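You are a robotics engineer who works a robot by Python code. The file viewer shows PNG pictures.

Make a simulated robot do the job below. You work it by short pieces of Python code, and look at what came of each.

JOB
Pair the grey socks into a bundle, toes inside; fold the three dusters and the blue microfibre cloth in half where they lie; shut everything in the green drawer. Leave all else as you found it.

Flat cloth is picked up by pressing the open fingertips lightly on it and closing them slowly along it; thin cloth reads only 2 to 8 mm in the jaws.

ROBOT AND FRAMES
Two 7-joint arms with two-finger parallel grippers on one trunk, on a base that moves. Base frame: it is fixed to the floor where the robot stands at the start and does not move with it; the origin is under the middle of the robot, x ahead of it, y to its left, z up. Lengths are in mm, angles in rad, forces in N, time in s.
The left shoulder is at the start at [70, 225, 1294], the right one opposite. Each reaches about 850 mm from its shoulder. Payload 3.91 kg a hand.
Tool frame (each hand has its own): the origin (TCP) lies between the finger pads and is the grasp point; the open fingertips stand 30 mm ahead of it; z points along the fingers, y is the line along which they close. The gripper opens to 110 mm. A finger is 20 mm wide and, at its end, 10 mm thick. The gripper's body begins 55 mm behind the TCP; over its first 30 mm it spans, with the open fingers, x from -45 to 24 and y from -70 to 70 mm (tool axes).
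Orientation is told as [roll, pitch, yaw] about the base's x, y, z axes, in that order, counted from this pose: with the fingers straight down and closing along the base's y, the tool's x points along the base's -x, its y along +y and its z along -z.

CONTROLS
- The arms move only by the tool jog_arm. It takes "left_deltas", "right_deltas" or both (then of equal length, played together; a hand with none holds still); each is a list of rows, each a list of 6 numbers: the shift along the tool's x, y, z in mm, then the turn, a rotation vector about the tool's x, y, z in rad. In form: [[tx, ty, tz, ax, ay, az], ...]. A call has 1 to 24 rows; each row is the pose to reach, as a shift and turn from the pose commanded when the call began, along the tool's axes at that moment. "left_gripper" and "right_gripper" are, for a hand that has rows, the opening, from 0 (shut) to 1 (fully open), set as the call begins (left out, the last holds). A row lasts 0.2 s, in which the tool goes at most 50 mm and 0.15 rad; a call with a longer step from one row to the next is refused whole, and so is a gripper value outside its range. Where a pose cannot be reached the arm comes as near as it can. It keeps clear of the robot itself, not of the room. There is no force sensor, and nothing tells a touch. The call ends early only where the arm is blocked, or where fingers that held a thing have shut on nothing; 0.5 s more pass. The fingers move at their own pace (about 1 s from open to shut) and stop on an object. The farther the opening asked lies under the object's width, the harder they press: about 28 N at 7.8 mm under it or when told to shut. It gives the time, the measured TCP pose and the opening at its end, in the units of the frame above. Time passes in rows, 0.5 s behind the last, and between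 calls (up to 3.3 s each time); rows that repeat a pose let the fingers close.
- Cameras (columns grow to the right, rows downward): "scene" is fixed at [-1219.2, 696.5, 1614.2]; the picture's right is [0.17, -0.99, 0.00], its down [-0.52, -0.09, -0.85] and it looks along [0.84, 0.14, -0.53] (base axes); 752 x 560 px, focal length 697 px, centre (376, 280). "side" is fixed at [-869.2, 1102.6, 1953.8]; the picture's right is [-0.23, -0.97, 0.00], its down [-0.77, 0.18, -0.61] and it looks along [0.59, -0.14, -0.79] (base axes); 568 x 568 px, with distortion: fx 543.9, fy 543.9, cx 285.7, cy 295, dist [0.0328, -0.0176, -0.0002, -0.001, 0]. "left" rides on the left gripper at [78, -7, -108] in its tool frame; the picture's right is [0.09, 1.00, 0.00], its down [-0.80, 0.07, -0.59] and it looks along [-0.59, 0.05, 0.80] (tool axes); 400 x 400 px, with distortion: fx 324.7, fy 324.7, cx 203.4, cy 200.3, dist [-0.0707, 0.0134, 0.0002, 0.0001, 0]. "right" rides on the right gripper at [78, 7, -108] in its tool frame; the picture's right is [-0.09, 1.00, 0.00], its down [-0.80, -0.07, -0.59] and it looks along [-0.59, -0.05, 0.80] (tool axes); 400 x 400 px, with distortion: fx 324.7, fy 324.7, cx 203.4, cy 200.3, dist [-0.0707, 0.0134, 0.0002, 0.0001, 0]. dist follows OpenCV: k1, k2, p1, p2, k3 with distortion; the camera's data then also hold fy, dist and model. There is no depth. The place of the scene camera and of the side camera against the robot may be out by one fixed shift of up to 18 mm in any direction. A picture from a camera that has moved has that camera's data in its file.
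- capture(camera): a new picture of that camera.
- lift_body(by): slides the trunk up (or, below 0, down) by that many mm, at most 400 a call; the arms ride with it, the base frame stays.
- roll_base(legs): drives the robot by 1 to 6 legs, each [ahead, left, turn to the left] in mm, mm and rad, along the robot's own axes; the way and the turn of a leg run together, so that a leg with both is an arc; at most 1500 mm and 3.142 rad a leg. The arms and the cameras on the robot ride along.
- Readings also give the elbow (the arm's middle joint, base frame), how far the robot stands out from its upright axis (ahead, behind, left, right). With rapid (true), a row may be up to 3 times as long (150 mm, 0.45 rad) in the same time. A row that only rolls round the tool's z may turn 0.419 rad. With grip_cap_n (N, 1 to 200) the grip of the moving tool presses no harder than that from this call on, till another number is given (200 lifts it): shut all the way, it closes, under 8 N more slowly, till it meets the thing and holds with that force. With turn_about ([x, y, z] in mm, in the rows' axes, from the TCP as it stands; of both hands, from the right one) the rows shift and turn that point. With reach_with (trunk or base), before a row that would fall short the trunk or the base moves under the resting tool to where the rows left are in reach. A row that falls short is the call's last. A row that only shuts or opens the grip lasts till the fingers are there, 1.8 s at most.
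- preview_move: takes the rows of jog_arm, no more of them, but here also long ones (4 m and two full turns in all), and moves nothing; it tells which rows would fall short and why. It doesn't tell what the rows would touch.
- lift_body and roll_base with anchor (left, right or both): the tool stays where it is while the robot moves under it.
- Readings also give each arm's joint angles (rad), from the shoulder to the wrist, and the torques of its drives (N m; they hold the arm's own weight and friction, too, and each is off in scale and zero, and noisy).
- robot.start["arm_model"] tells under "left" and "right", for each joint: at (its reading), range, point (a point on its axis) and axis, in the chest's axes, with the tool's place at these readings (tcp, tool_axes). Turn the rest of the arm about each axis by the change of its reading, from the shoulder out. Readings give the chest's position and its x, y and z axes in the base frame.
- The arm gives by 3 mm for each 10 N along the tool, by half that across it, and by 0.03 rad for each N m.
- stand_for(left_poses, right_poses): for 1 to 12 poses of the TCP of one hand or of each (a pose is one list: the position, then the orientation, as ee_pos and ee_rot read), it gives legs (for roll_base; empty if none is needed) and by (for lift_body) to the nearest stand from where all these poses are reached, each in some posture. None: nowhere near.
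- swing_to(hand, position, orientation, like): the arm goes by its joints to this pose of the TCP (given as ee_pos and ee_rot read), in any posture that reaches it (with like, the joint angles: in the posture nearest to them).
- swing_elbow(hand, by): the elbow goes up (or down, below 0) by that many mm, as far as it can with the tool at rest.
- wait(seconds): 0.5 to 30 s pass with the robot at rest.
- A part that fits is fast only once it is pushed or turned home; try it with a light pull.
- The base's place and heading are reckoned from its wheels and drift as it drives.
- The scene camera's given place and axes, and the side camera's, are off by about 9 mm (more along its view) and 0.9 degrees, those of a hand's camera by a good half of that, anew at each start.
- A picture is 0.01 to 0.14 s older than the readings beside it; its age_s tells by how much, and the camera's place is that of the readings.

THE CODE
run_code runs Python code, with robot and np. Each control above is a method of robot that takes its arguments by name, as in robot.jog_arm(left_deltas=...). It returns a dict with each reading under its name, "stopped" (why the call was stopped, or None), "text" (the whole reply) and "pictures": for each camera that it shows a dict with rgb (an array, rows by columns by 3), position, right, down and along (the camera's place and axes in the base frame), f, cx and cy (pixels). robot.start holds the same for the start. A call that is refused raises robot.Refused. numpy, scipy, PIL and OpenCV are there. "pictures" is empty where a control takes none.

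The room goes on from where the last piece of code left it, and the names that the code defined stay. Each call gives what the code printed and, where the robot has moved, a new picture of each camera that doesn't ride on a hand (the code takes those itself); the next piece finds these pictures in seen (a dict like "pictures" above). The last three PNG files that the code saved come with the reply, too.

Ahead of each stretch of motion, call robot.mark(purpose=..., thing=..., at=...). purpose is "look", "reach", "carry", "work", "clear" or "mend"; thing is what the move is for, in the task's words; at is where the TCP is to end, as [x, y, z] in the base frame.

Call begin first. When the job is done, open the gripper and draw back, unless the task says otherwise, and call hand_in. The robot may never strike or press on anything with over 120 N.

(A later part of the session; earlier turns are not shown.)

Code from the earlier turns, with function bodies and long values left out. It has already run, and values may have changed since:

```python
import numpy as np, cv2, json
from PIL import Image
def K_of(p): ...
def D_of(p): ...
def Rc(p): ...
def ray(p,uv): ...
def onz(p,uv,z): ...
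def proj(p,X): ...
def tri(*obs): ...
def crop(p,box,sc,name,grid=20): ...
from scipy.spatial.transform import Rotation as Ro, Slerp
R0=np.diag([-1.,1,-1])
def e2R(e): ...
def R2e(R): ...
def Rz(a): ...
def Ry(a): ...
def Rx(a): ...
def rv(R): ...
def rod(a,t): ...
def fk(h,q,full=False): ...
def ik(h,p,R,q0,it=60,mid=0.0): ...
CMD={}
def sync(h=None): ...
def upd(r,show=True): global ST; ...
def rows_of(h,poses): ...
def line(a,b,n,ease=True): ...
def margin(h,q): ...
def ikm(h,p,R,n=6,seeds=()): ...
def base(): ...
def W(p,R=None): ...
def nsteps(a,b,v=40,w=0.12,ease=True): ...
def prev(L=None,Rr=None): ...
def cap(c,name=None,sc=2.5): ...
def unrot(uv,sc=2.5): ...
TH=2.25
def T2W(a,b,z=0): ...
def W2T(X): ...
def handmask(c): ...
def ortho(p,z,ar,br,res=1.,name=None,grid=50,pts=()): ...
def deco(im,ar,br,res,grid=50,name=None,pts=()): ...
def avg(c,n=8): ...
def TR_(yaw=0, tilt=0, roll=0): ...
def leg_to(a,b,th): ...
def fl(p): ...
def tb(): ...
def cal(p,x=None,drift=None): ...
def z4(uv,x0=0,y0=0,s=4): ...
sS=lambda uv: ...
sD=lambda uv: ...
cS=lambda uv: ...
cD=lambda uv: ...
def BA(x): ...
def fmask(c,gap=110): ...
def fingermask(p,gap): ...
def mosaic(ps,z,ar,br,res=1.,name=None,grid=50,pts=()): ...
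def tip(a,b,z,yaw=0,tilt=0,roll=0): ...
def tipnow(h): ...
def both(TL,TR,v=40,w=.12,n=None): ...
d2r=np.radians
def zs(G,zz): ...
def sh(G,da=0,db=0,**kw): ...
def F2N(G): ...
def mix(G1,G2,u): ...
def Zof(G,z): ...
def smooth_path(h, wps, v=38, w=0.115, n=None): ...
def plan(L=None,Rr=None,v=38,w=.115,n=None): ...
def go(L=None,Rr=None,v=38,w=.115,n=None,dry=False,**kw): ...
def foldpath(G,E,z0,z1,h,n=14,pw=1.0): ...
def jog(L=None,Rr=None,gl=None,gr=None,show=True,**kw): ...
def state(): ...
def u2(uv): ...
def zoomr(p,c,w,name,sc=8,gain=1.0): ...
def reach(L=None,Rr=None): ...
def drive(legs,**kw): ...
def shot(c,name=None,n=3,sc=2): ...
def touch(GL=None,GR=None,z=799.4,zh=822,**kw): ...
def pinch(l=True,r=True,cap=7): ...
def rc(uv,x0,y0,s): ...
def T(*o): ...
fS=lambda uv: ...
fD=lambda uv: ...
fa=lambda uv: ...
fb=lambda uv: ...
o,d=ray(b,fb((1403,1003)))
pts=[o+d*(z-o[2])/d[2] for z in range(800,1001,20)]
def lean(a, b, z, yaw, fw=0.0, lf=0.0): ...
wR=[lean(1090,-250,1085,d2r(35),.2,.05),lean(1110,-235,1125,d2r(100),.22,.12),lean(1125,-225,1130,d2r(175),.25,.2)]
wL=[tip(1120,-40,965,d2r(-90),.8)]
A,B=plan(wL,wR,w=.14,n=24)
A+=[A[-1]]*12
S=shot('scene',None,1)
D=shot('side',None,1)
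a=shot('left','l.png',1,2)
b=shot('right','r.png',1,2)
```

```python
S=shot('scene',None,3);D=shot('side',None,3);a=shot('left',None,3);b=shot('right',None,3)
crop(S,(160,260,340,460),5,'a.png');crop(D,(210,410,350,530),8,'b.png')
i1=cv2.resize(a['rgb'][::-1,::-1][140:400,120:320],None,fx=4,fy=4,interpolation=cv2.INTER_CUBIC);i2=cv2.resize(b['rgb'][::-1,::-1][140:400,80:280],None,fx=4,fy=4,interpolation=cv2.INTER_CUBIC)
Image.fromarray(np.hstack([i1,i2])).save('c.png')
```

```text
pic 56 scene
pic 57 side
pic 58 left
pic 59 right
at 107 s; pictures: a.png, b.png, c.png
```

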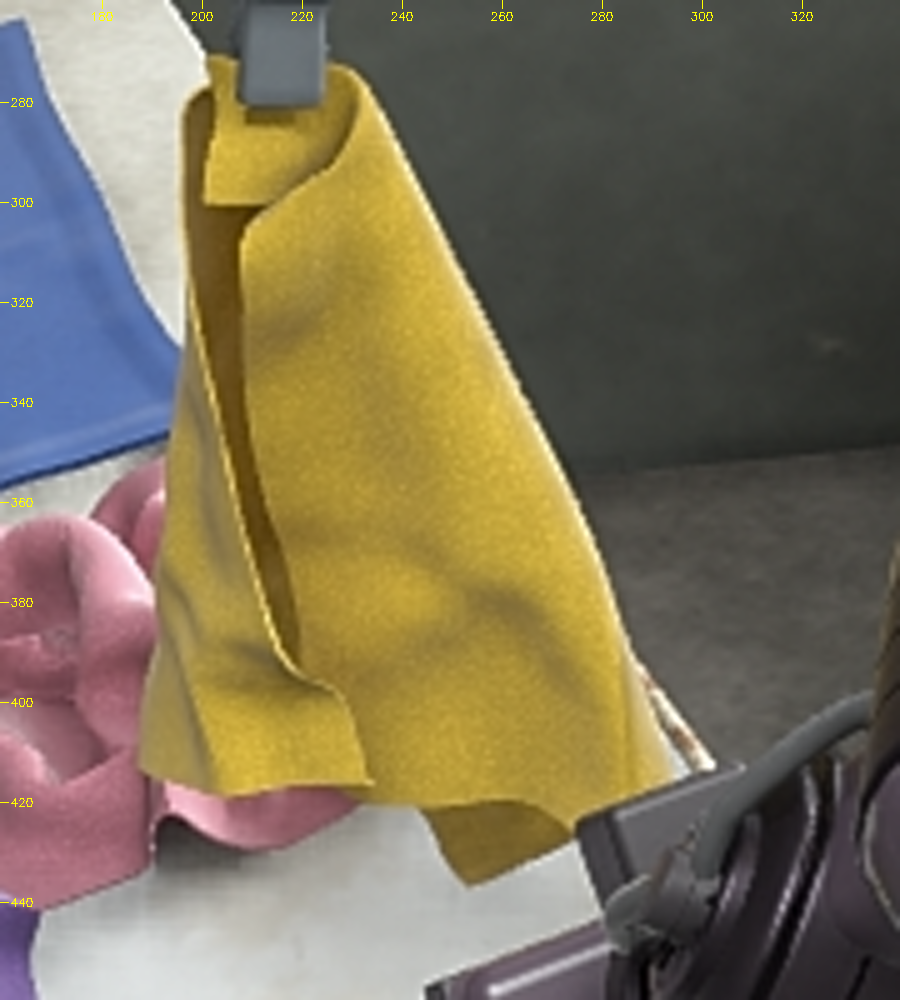

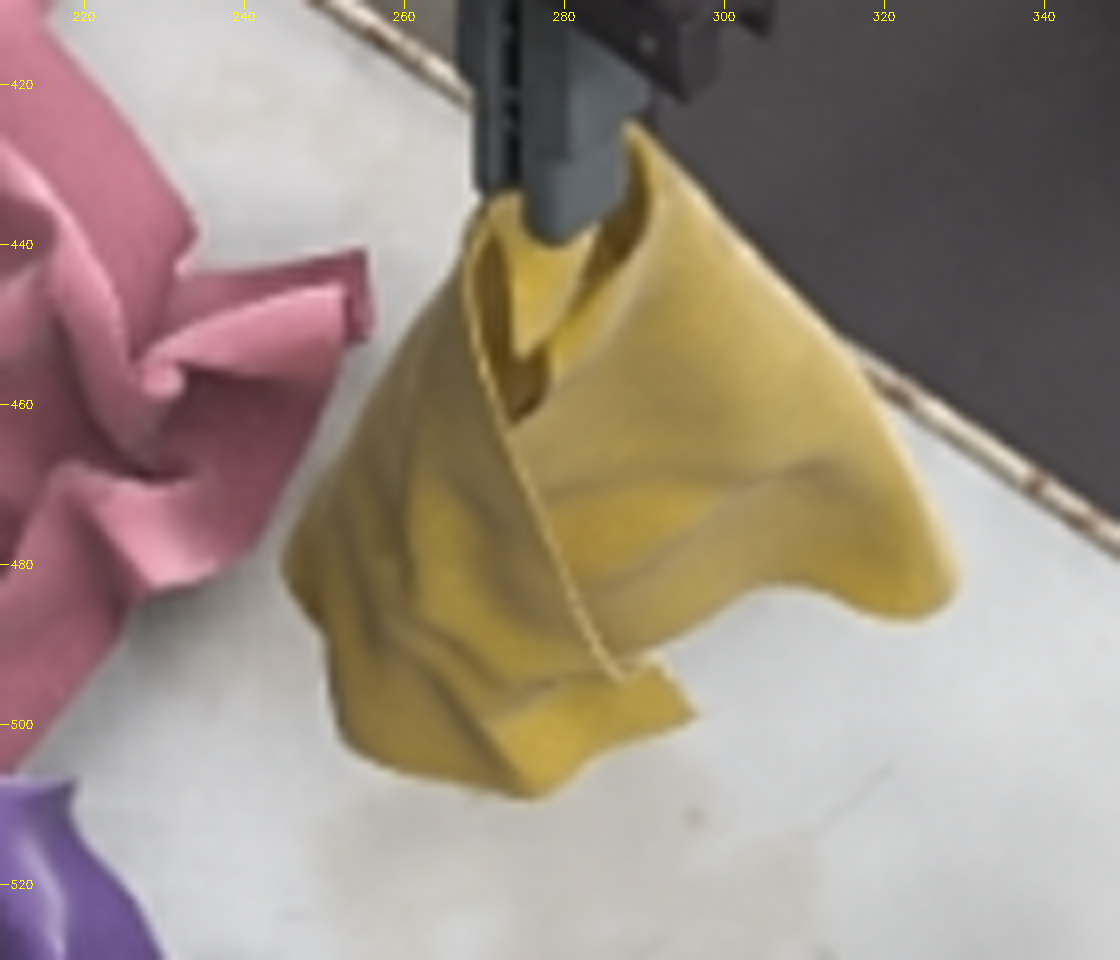

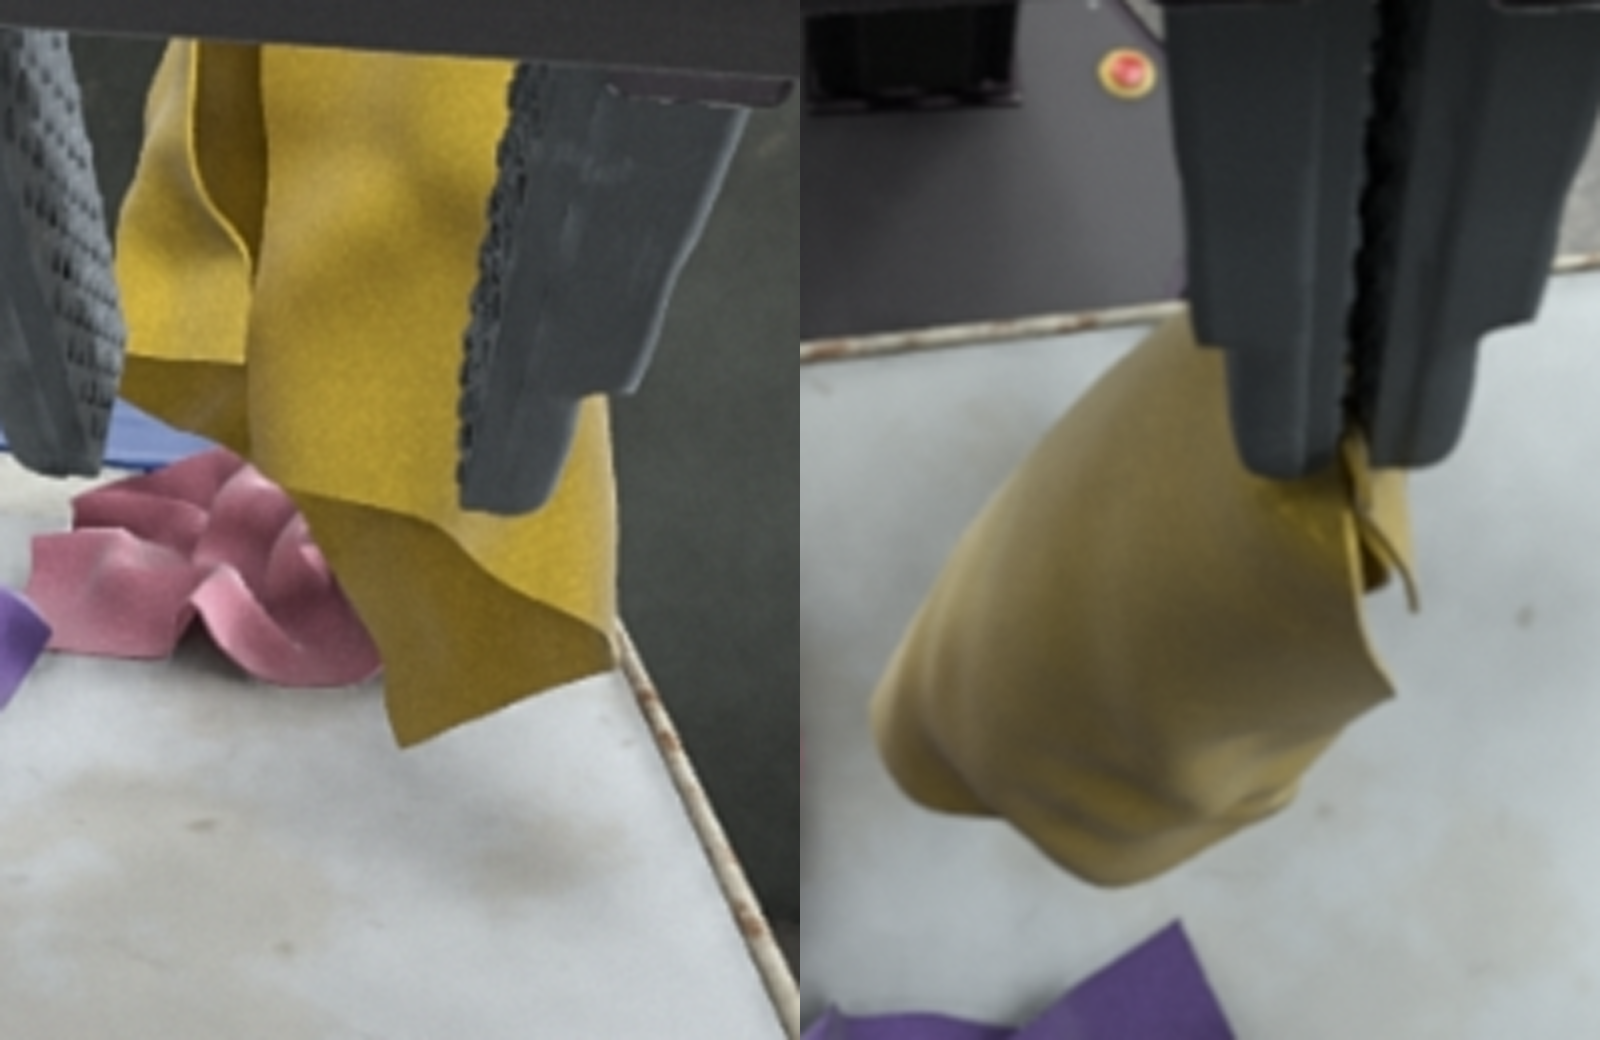

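```python
fS=lambda uv:z4(uv,160,260,5);fa=lambda uv:rc(uv,120,140,4);fb=lambda uv:rc((uv[0]-800,uv[1]),80,140,4)
print('Y2',T((S,fS((375,785))),(D,fD((697,715))),(b,fb((1395,695)))),T((S,fS((375,785))),(D,fD((697,715))),(a,fa((247,364)))))
print('edge kink',T((S,fS((335,692))),(D,fD((660,662))),(a,fa((247,260)))))
print('edge up',T((S,fS((300,680))),(D,fD((622,680)))))
print('bottom',T((S,fS((225,795))),(D,fD((535,797)))),T((S,fS((225,795))),(D,fD((535,797))),(b,fb((1295,800)))))
print('bottom2',T((S,fS((140,770))),(D,fD((345,742))),(b,fb((1110,885)))))
print('Y1',T((S,fS((472,886))),(a,fa((400,748)))))
print('Y4 flap',T((S,fS((520,800))),(D,fD((780,585))),(a,fa((430,520)))))
print('Y4',T((S,fS((360,805))),(a,fa((270,490)))))
```

```text
Y2 (array([1144., -166.,  958.]), [7.3, 7.1, 10.8]) (array([1136., -173.,  948.]), [0.9, 0.6, 0.9])
edge kink (array([1139., -184.,  971.]), [1.7, 1.4, 1.5])
edge up (array([1148., -185.,  979.]), [0.1, 0.1])
bottom (array([1171., -192.,  944.]), [0.0, 0.0]) (array([1172., -191.,  946.]), [1.2, 1.0, 1.8])
bottom2 (array([1185., -235.,  925.]), [1.0, 1.8, 1.4])
Y1 (array([1091., -256.,  815.]), [1.2, 1.2])
Y4 flap (array([1093., -182.,  914.]), [1.1, 1.6, 1.2])
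Y4 (array([1132., -209.,  908.]), [0.6, 0.6])
at 107 s; pictures: none, as the robot has not moved
```

```python
def ctr(a,b,z,yaw=0,tilt=0,roll=0,back=0):
    R=TR_(yaw,tilt,roll);return (T2W(a,b,z)-(30+back)*R[:,2],R)
CG=dict(a=1156.,b=-186.5,z=959.,yaw=d2r(-42),tilt=1.35)
robot.mark(purpose='mend',thing='yellow duster, lost corner',at=fl(ctr(**CG)[0]))
print(reach([ctr(back=80,**CG),ctr(**CG)]))
if go([ctr(back=85,**CG),ctr(back=45,**CG)],None,gl=27/110):
    S=shot('scene',None,1);D=shot('side',None,1);a=shot('left','l.png',1,2);b=shot('right','r.png',1,2)
    crop(D,(230,420,390,568),6,'b.png')
```

```text
every row is in reach
t 109.8 stopped None base [ 660.4 -241.6] 0.003 chestz 1293.8
  left tip [1123.  -157.9  969.7] low 959.9 gap 27.0 q [1.05, 1.13, -2.09, 2.1, 0.67, -0.13, 0.94] err [-0.4 -0.8  0.9] 0.003
  right tip [1124.4 -225.7 1130.3] low 1126.7 gap 2.4 q [2.36, 0.32, -2.05, 1.94, -0.91, 0.35, 0.24] err [-0.6 -0.7  0.3] 0.006
pic 60 scene
pic 61 side
pic 62 left
pic 63 right
at 112 s; pictures: scene, side, l.png, r.png, b.png
```

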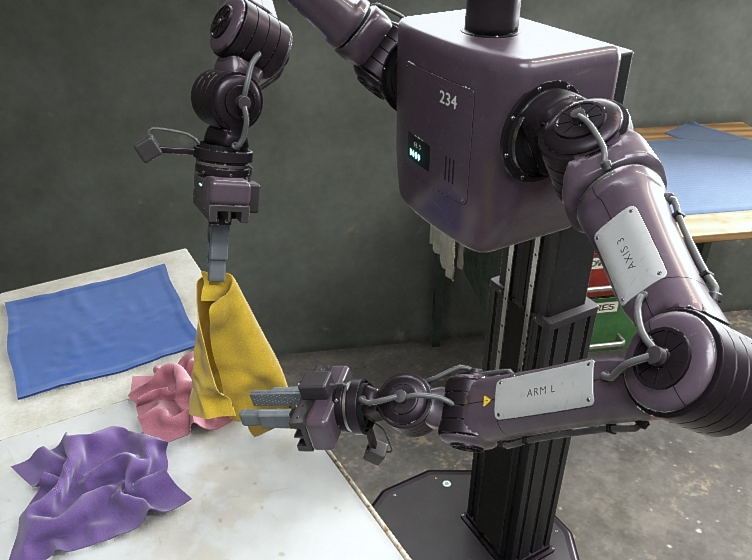

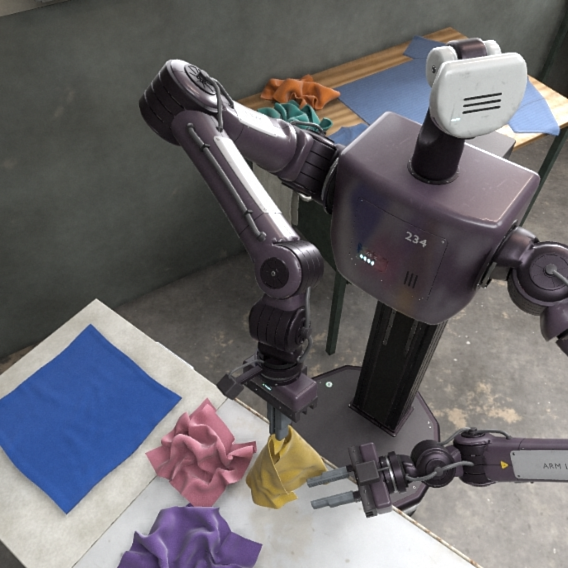

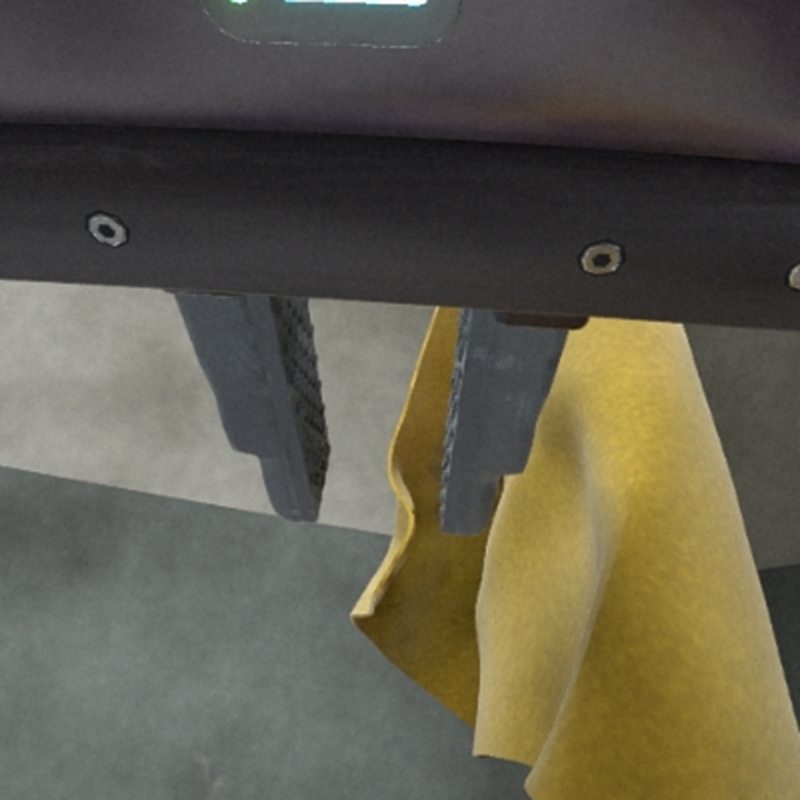

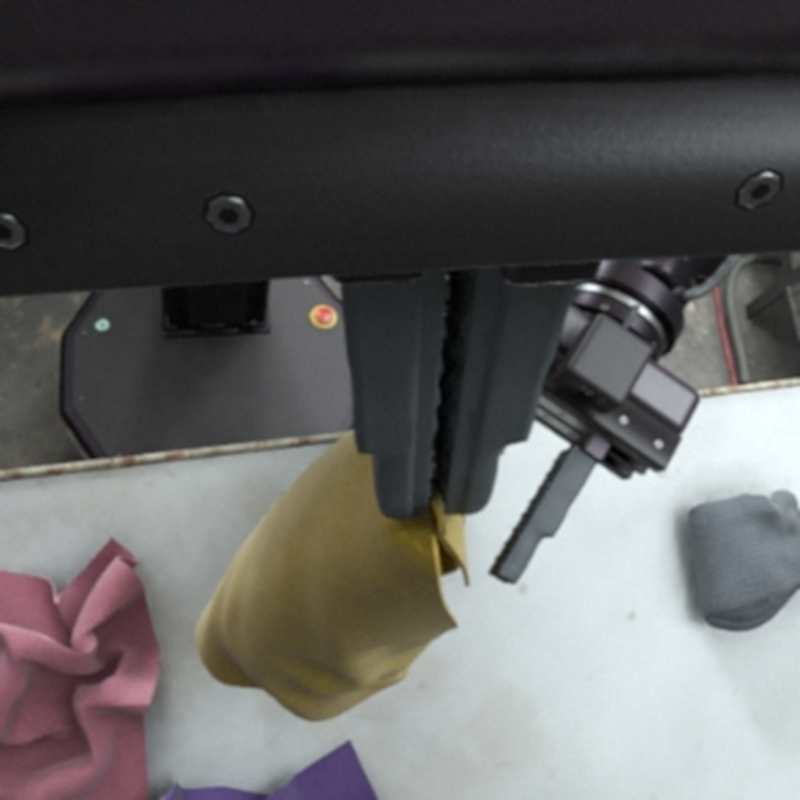

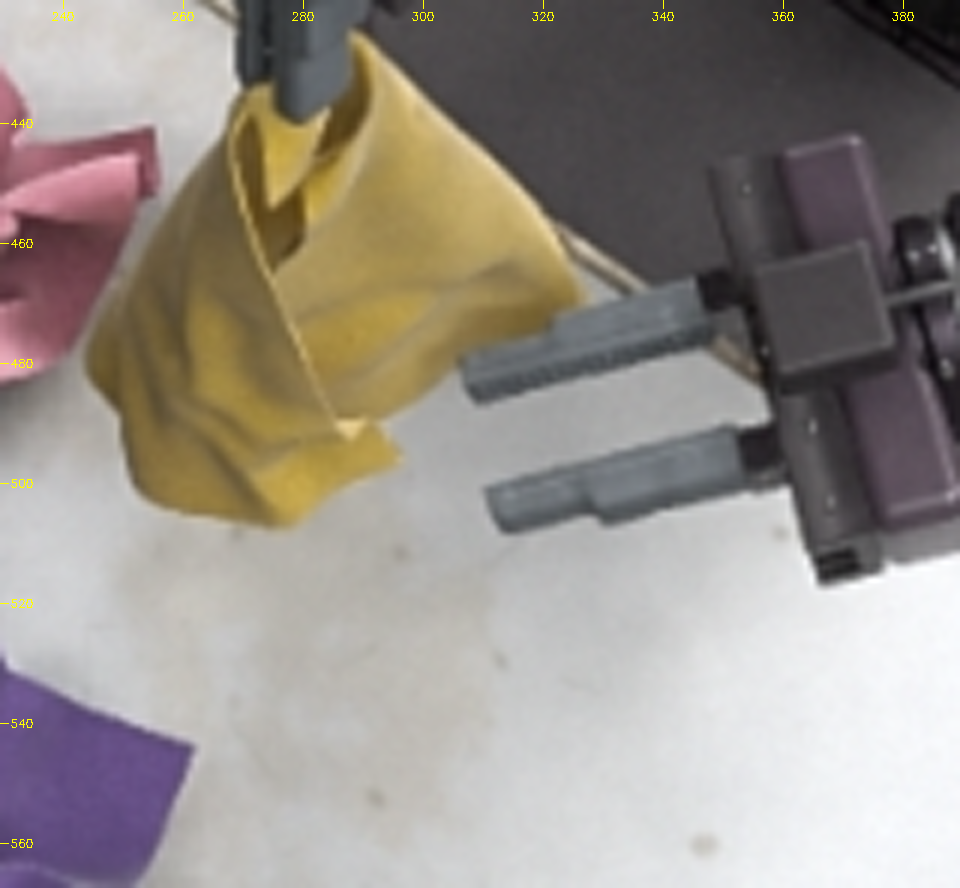

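```python
CG['b']=-187.5;CG['z']=958
jog(line(CMD['left'],ctr(back=-2,**CG),4),None)
a=shot('left','l0.png',1,2)
pinch(True,False,20)
a=shot('left','l.png',1,2);D=shot('side',None,1);crop(D,(230,420,390,568),6,'b.png')
```

```text
t 113.0 stopped None base [ 660.4 -241.6] 0.003 chestz 1293.8
  left tip [1157.  -189.7  957.4] low 947.7 gap 27.0 q [1.04, 0.98, -2.02, 1.97, 0.64, -0.19, 1.0] err [-0.4 -0.9 -0. ] 0.003
  right tip [1124.2 -225.8 1130.2] low 1126.6 gap 2.4 q [2.36, 0.32, -2.05, 1.95, -0.91, 0.35, 0.24] err [-0.8 -0.8  0.2] 0.006
pic 64 left
t 115.2 stopped None base [ 660.4 -241.6] 0.003 chestz 1293.8
  left tip [1156.9 -189.7  958.6] low 948.9 gap 2.0 q [1.03, 0.98, -2.02, 1.98, 0.64, -0.18, 1.0] err [-0.7 -0.9  1. ] 0.005
  right tip [1124.1 -225.7 1130.2] low 1126.6 gap 2.4 q [2.36, 0.32, -2.05, 1.95, -0.91, 0.35, 0.24] err [-0.8 -0.7  0.2] 0.006
pic 65 left
pic 66 side
at 115 s; pictures: scene, side, l0.png, l.png, b.png
```

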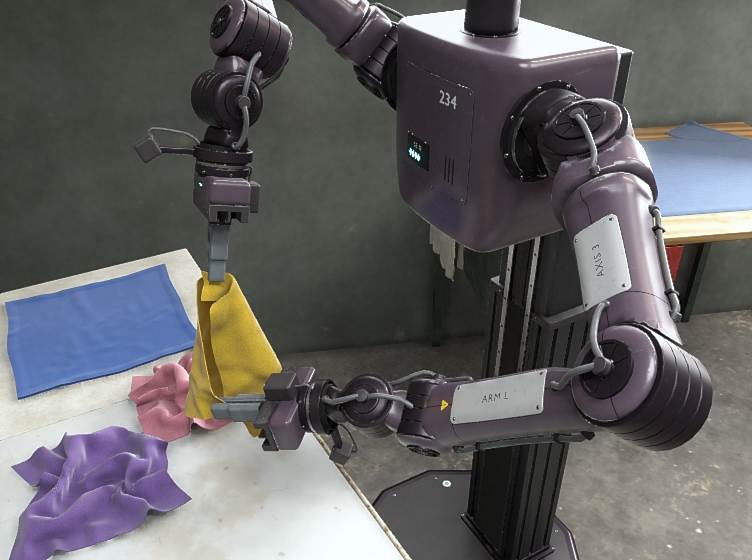

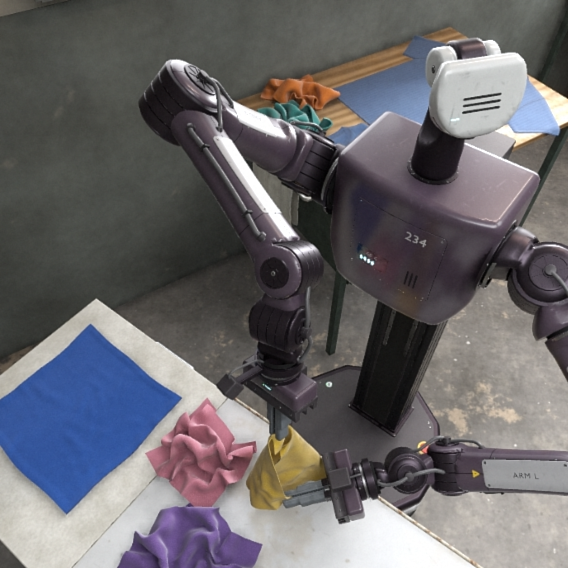

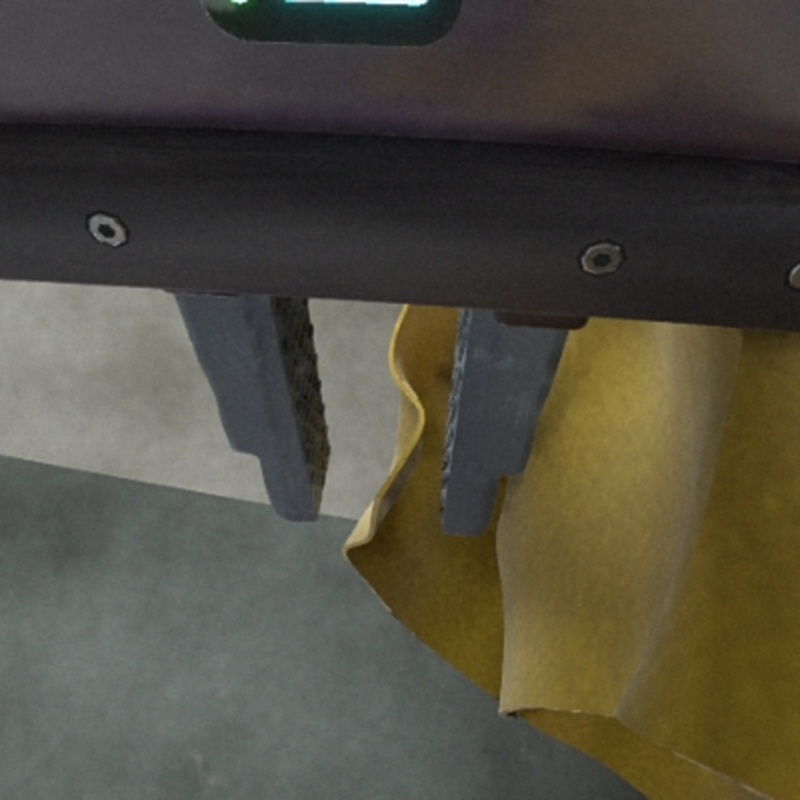

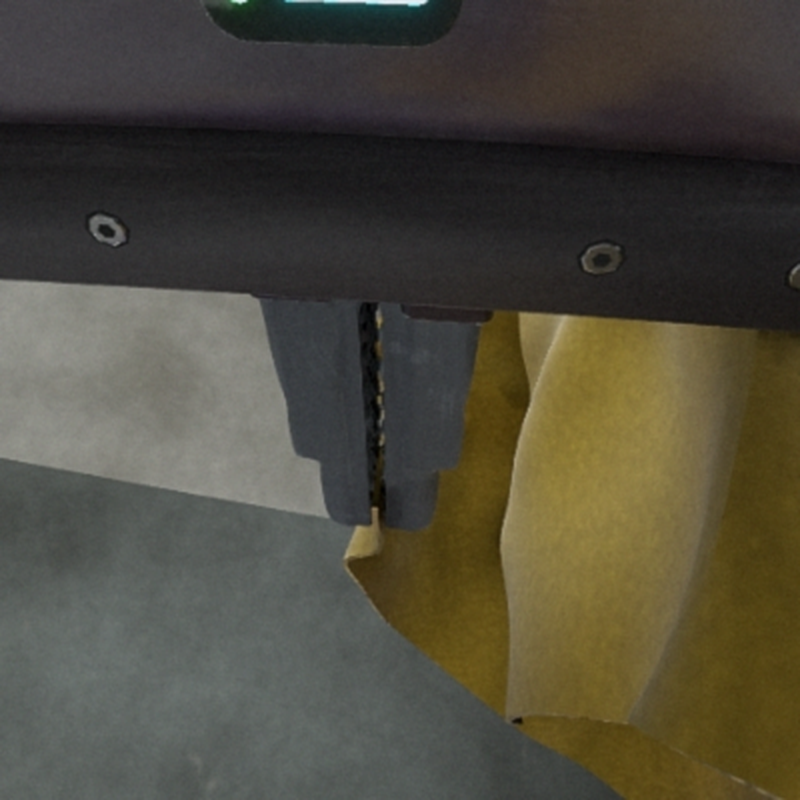

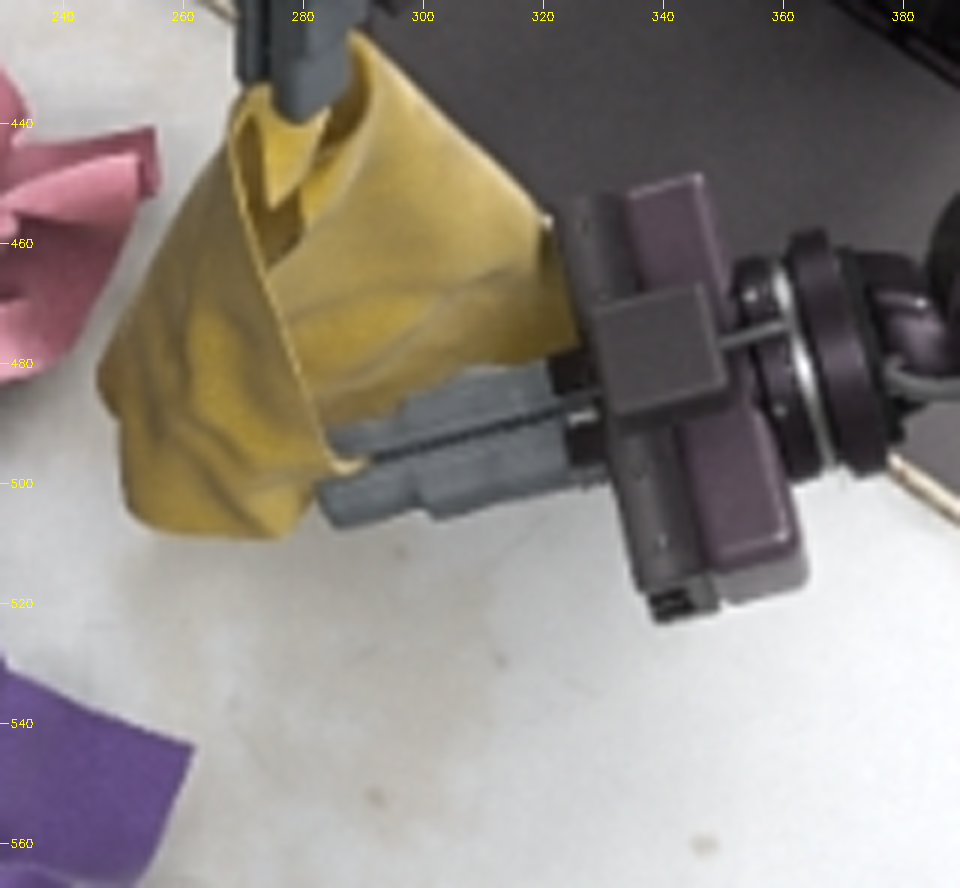

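```python
n=24;A=[];B=[]
r0=np.array([1125,-225,1130.]);r1=np.array([1090,-217,1085.]);d0=np.array([1157,-189.5,958.])-r0
d1=np.array([0,171.,0]);R_l0=CMD['left'][1];R_l1=TR_(d2r(-88),.3);sl=Slerp([0,1],Ro.from_matrix([R_l0,R_l1]))
for i in range(1,n+1):
    t=i/n;u=.7*t+.3*t*t*(3-2*t);w=t*t*(3-2*t)
    rp=r0+(r1-r0)*w**2
    B.append(lean(*rp,d2r(175+160*u),.25-.05*u,.2-.05*u))
    dd=d0/np.linalg.norm(d0)*(1-w)+d1/171*w;dd=dd/np.linalg.norm(dd)*(np.linalg.norm(d0)*(1-min(1,3*t))+171*min(1,3*t))
    Rl=sl(w).as_matrix();A.append((T2W(*(rp+dd))-30*Rl[:,2],Rl))
t=reach(A,B);print(t)
if 'every' in t:
    robot.mark(purpose='work',thing='spread the yellow duster between both hands',at=fl(A[-1][0]))
    jog(A,B)
    a=shot('left','l.png',1,2);b=shot('right','r.png',1,2)
```

```text
every row is in reach
t 120.6 stopped None base [ 660.4 -241.6] 0.003 chestz 1294.7
  left tip [1089.5  -46.5 1085.7] low 1082.7 gap 2.0 q [2.07, 1.07, -1.92, 2.04, -1.28, 0.41, 1.05] err [-0.6 -0.4  0.6] 0.006
  right tip [1088.8 -217.4 1085.7] low 1083.2 gap 2.4 q [2.52, 0.11, -2.27, 2.03, -0.58, 0.38, -2.34] err [-1.2 -0.5  0.7] 0.005
pic 67 left
pic 68 right
at 121 s; pictures: scene, side, l.png, r.png
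```

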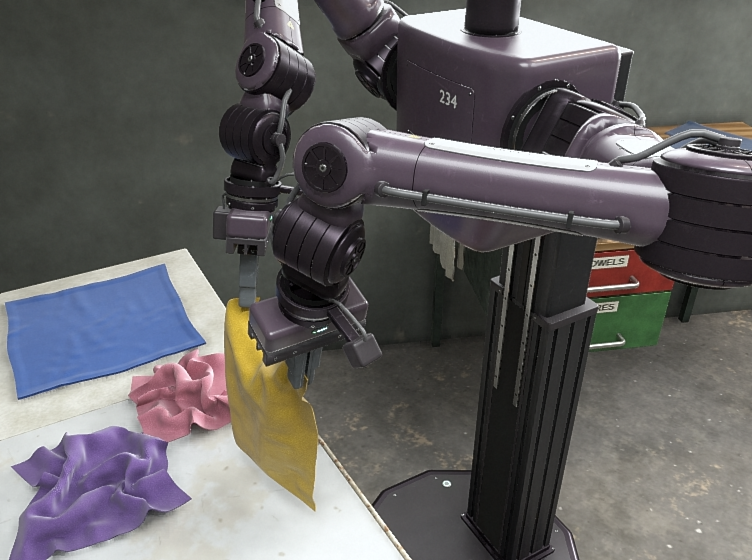

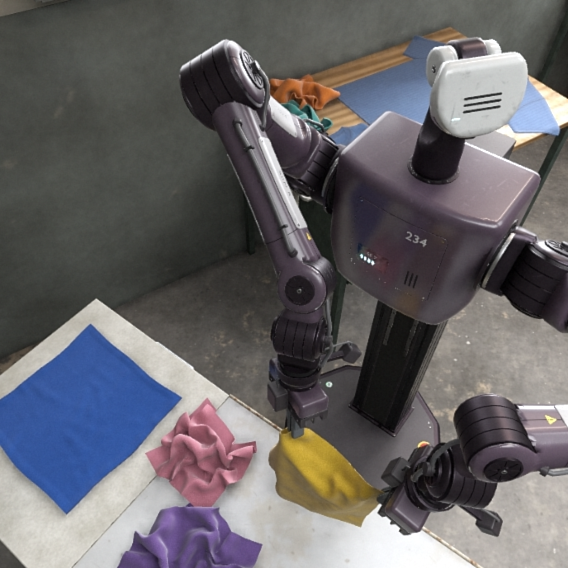

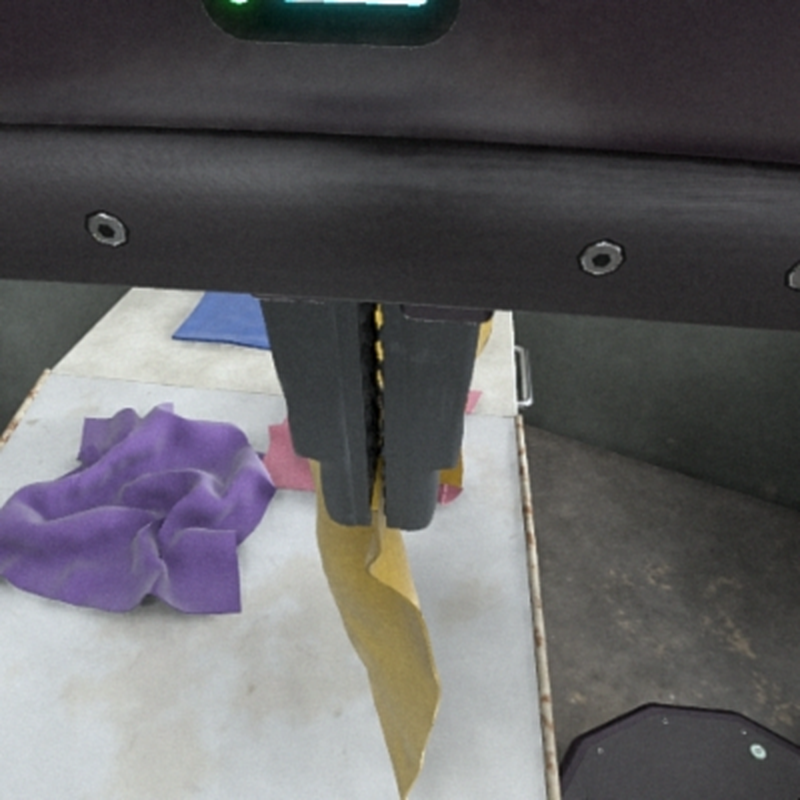

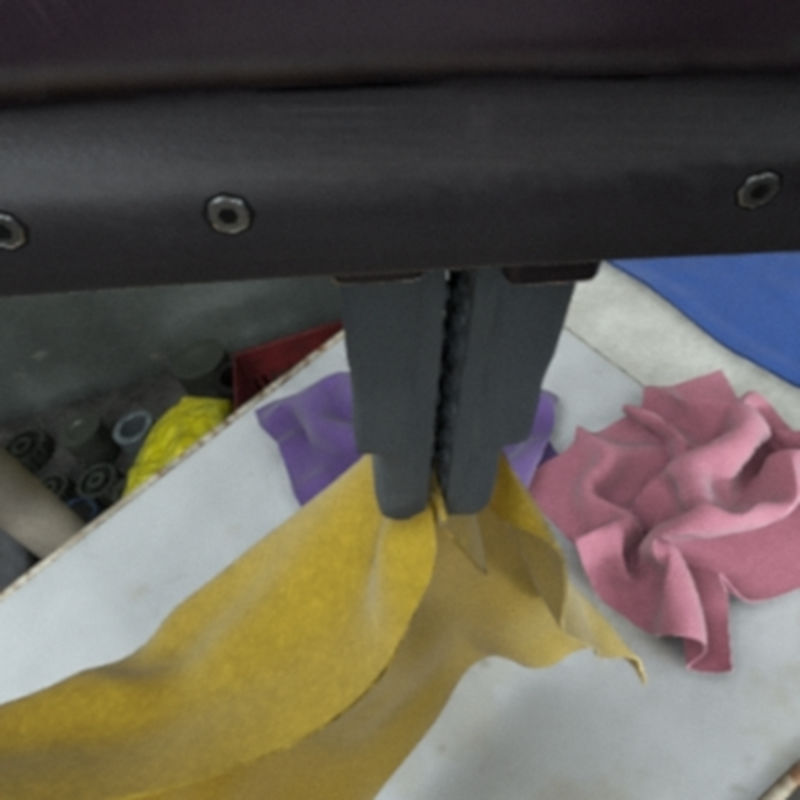

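```python
S=shot('scene',None,2);D=shot('side',None,2);a=shot('left',None,2);b=shot('right',None,2)
crop(S,(190,280,370,530),4,'a.png');crop(D,(250,410,400,540),7,'b.png')
i1=cv2.resize(a['rgb'][::-1,::-1][140:400,120:320],None,fx=4,fy=4,interpolation=cv2.INTER_CUBIC);i2=cv2.resize(b['rgb'][::-1,::-1][140:400,150:350],None,fx=4,fy=4,interpolation=cv2.INTER_CUBIC)
Image.fromarray(np.hstack([i1,i2])).save('c.png')
```

```text
pic 69 scene
pic 70 side
pic 71 left
pic 72 right
at 121 s; pictures: a.png, b.png, c.png
```

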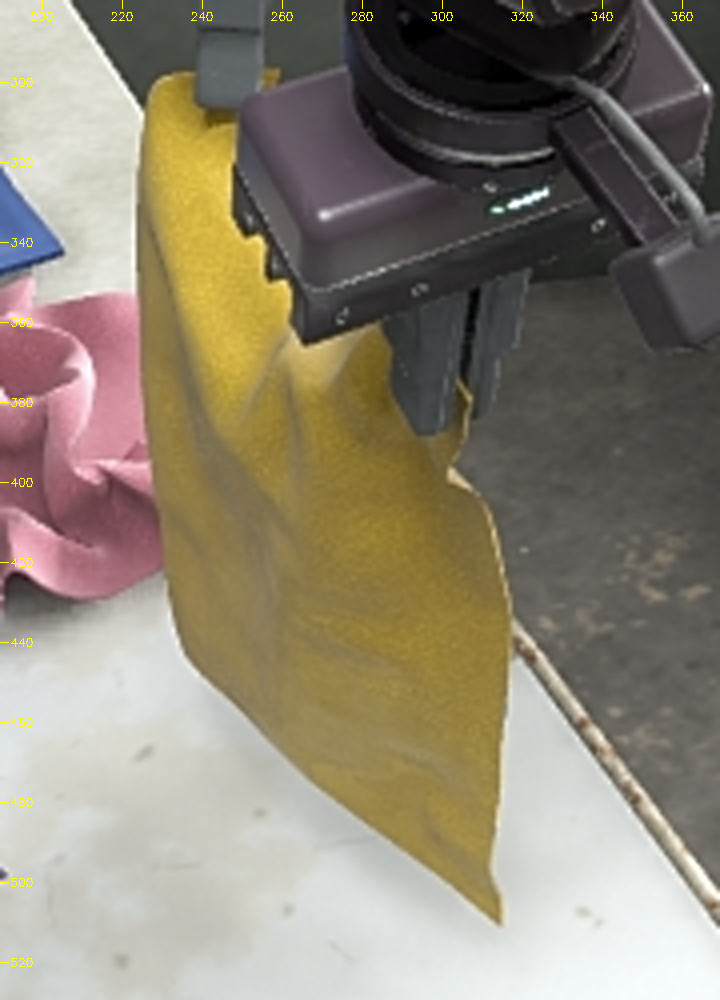

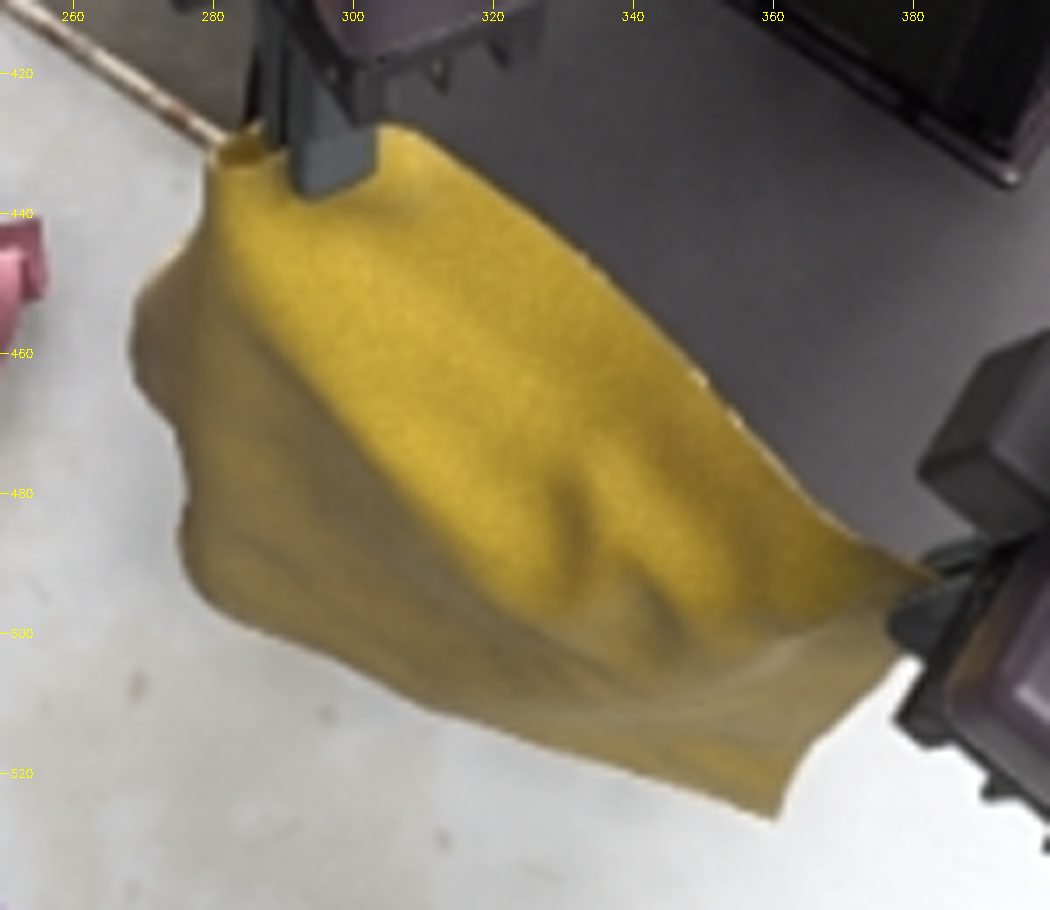

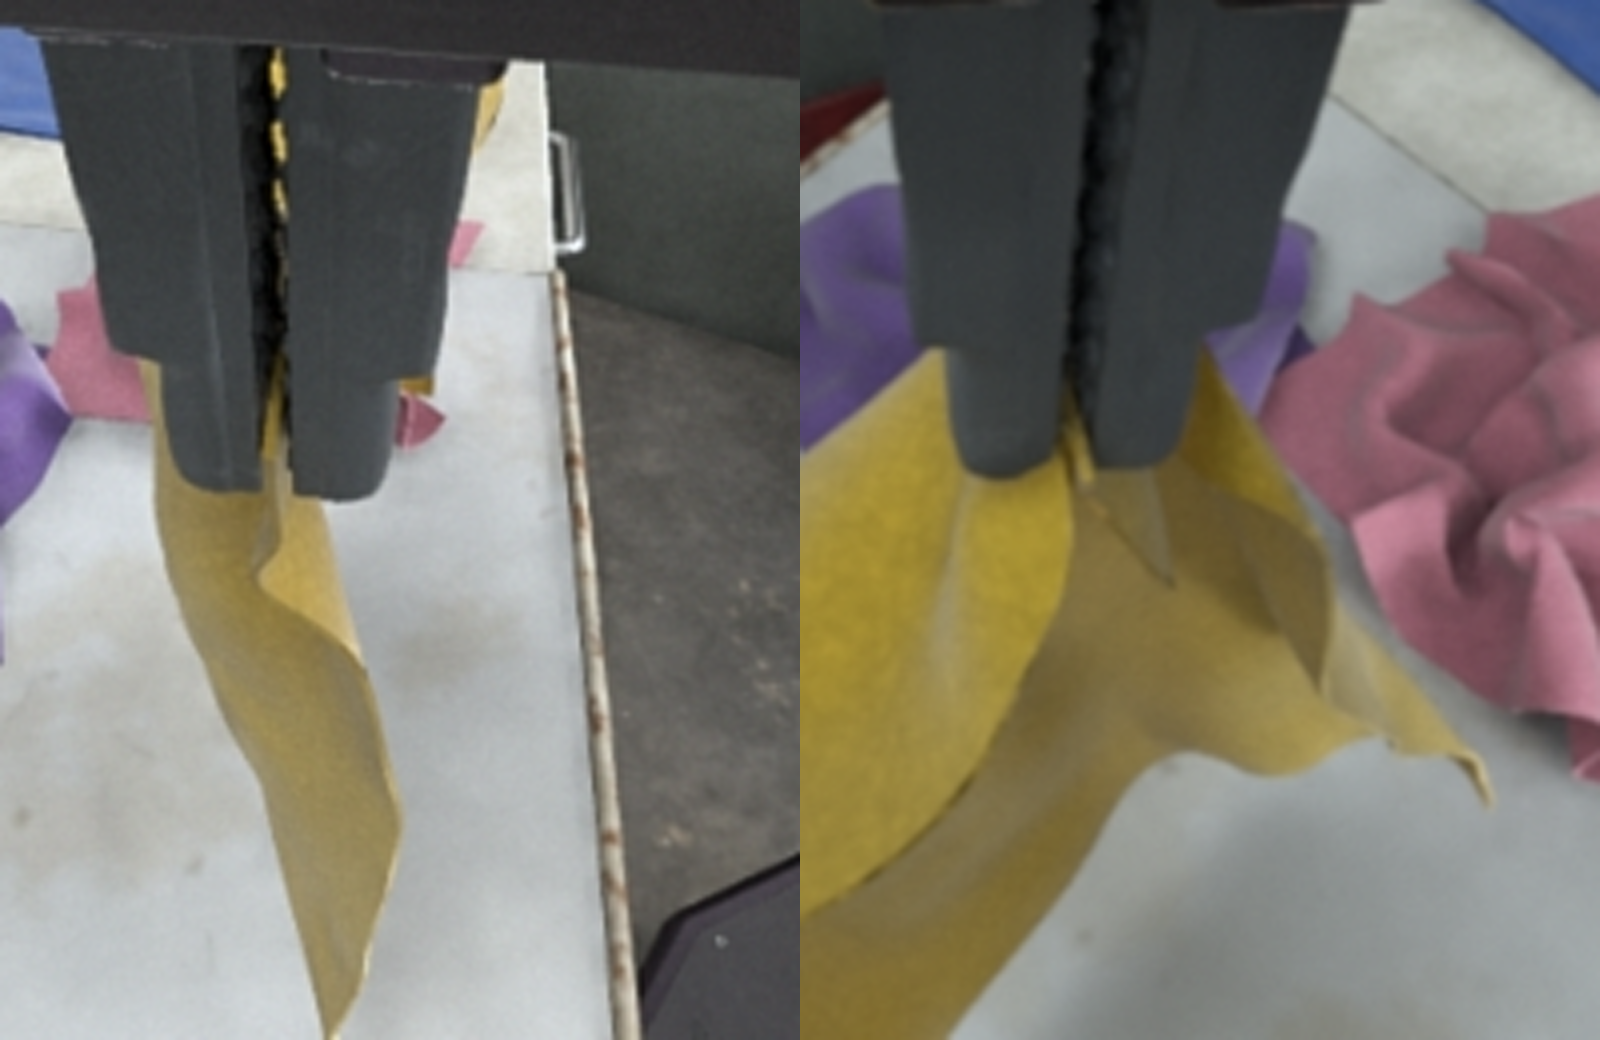

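```python
fS=lambda uv:z4(uv,190,280,4);fD=lambda uv:z4(uv,250,410,7);fa=lambda uv:rc(uv,120,140,4);fb=lambda uv:rc((uv[0]-800,uv[1]),150,140,4)
print('Y1',T((S,fS((501,926))),(D,fD((776,820)))))
print('Y4',T((a,fa((433,392))),(b,fb((1492,805)))))
print('mid',T((D,fD((195,590))),(b,fb((1160,760))),(S,fS((188,660)))))
print('Y2',T((S,fS((460,380))),(a,fa((272,440)))))
```

```text
Y1 (array([1074.,  -63.,  839.]), [0.1, 0.1])
Y4 (array([1066., -282.,  875.]), [0.2, 0.2])
mid (array([1128., -225.,  848.]), [2.1, 3.6, 3.1])
Y2 (array([1088.,  -24., 1106.]), [2.2, 2.2])
at 121 s; pictures: none, as the robot has not moved
```

```python
az=[(1086,1083),(1074,1077),(1059,1069),(1046,1061),(1039,1053),(1039,1045),(1046,1035),(1060,1023),(1077,1009),(1095,994),(1113,979),(1131,964),(1148,950),(1163,937),(1175,926),(1182,919)]
A=[];B=[]
for i,(a_,z) in enumerate(az):
    u=min(1,(i+1)/5);v=(i+1)/len(az)
    A.append(ctr(a_,-46+11*u,z,d2r(-88),.3-.1*v));B.append(lean(a_,-217+10*u,z-21*u,d2r(335),.2-.05*v,.15-.1*v))
t=reach(A+[ctr(1075,-35,808,d2r(-88),.2)],B+[lean(1070,-207,806,d2r(335),.1,0.03)]);print(t)
if 'every' in t:
    robot.mark(purpose='work',thing='lay the lower half of the yellow duster flat',at=fl(B[-1][0]))
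    jog(A,B)
    S=shot('scene',None,1);D=shot('side',None,1);a=shot('left','l.png',1,2);b=shot('right','r.png',1,2)
    Image.fromarray(np.hstack([mosaic([p],803,(980,1300),(-360,40),.7) for p in(D,b,S)])).save('a.png')
```

```text
every row is in reach
t 125.1 stopped None base [ 660.4 -241.6] 0.003 chestz 1294.7
  left tip [1182.   -36.   919.6] low 917.6 gap 2.0 q [1.72, 0.75, -2.07, 1.57, -1.02, 0.24, 0.86] err [-0.1 -0.9  0.6] 0.005
  right tip [1180.9 -207.6  897.8] low 895.9 gap 2.4 q [1.88, -0.12, -2.41, 1.44, -0.68, 0.26, -2.65] err [-1.2 -0.6 -0.2] 0.003
pic 73 scene
pic 74 side
pic 75 left
pic 76 right
at 126 s; pictures: scene, side, l.png, r.png, a.png
```

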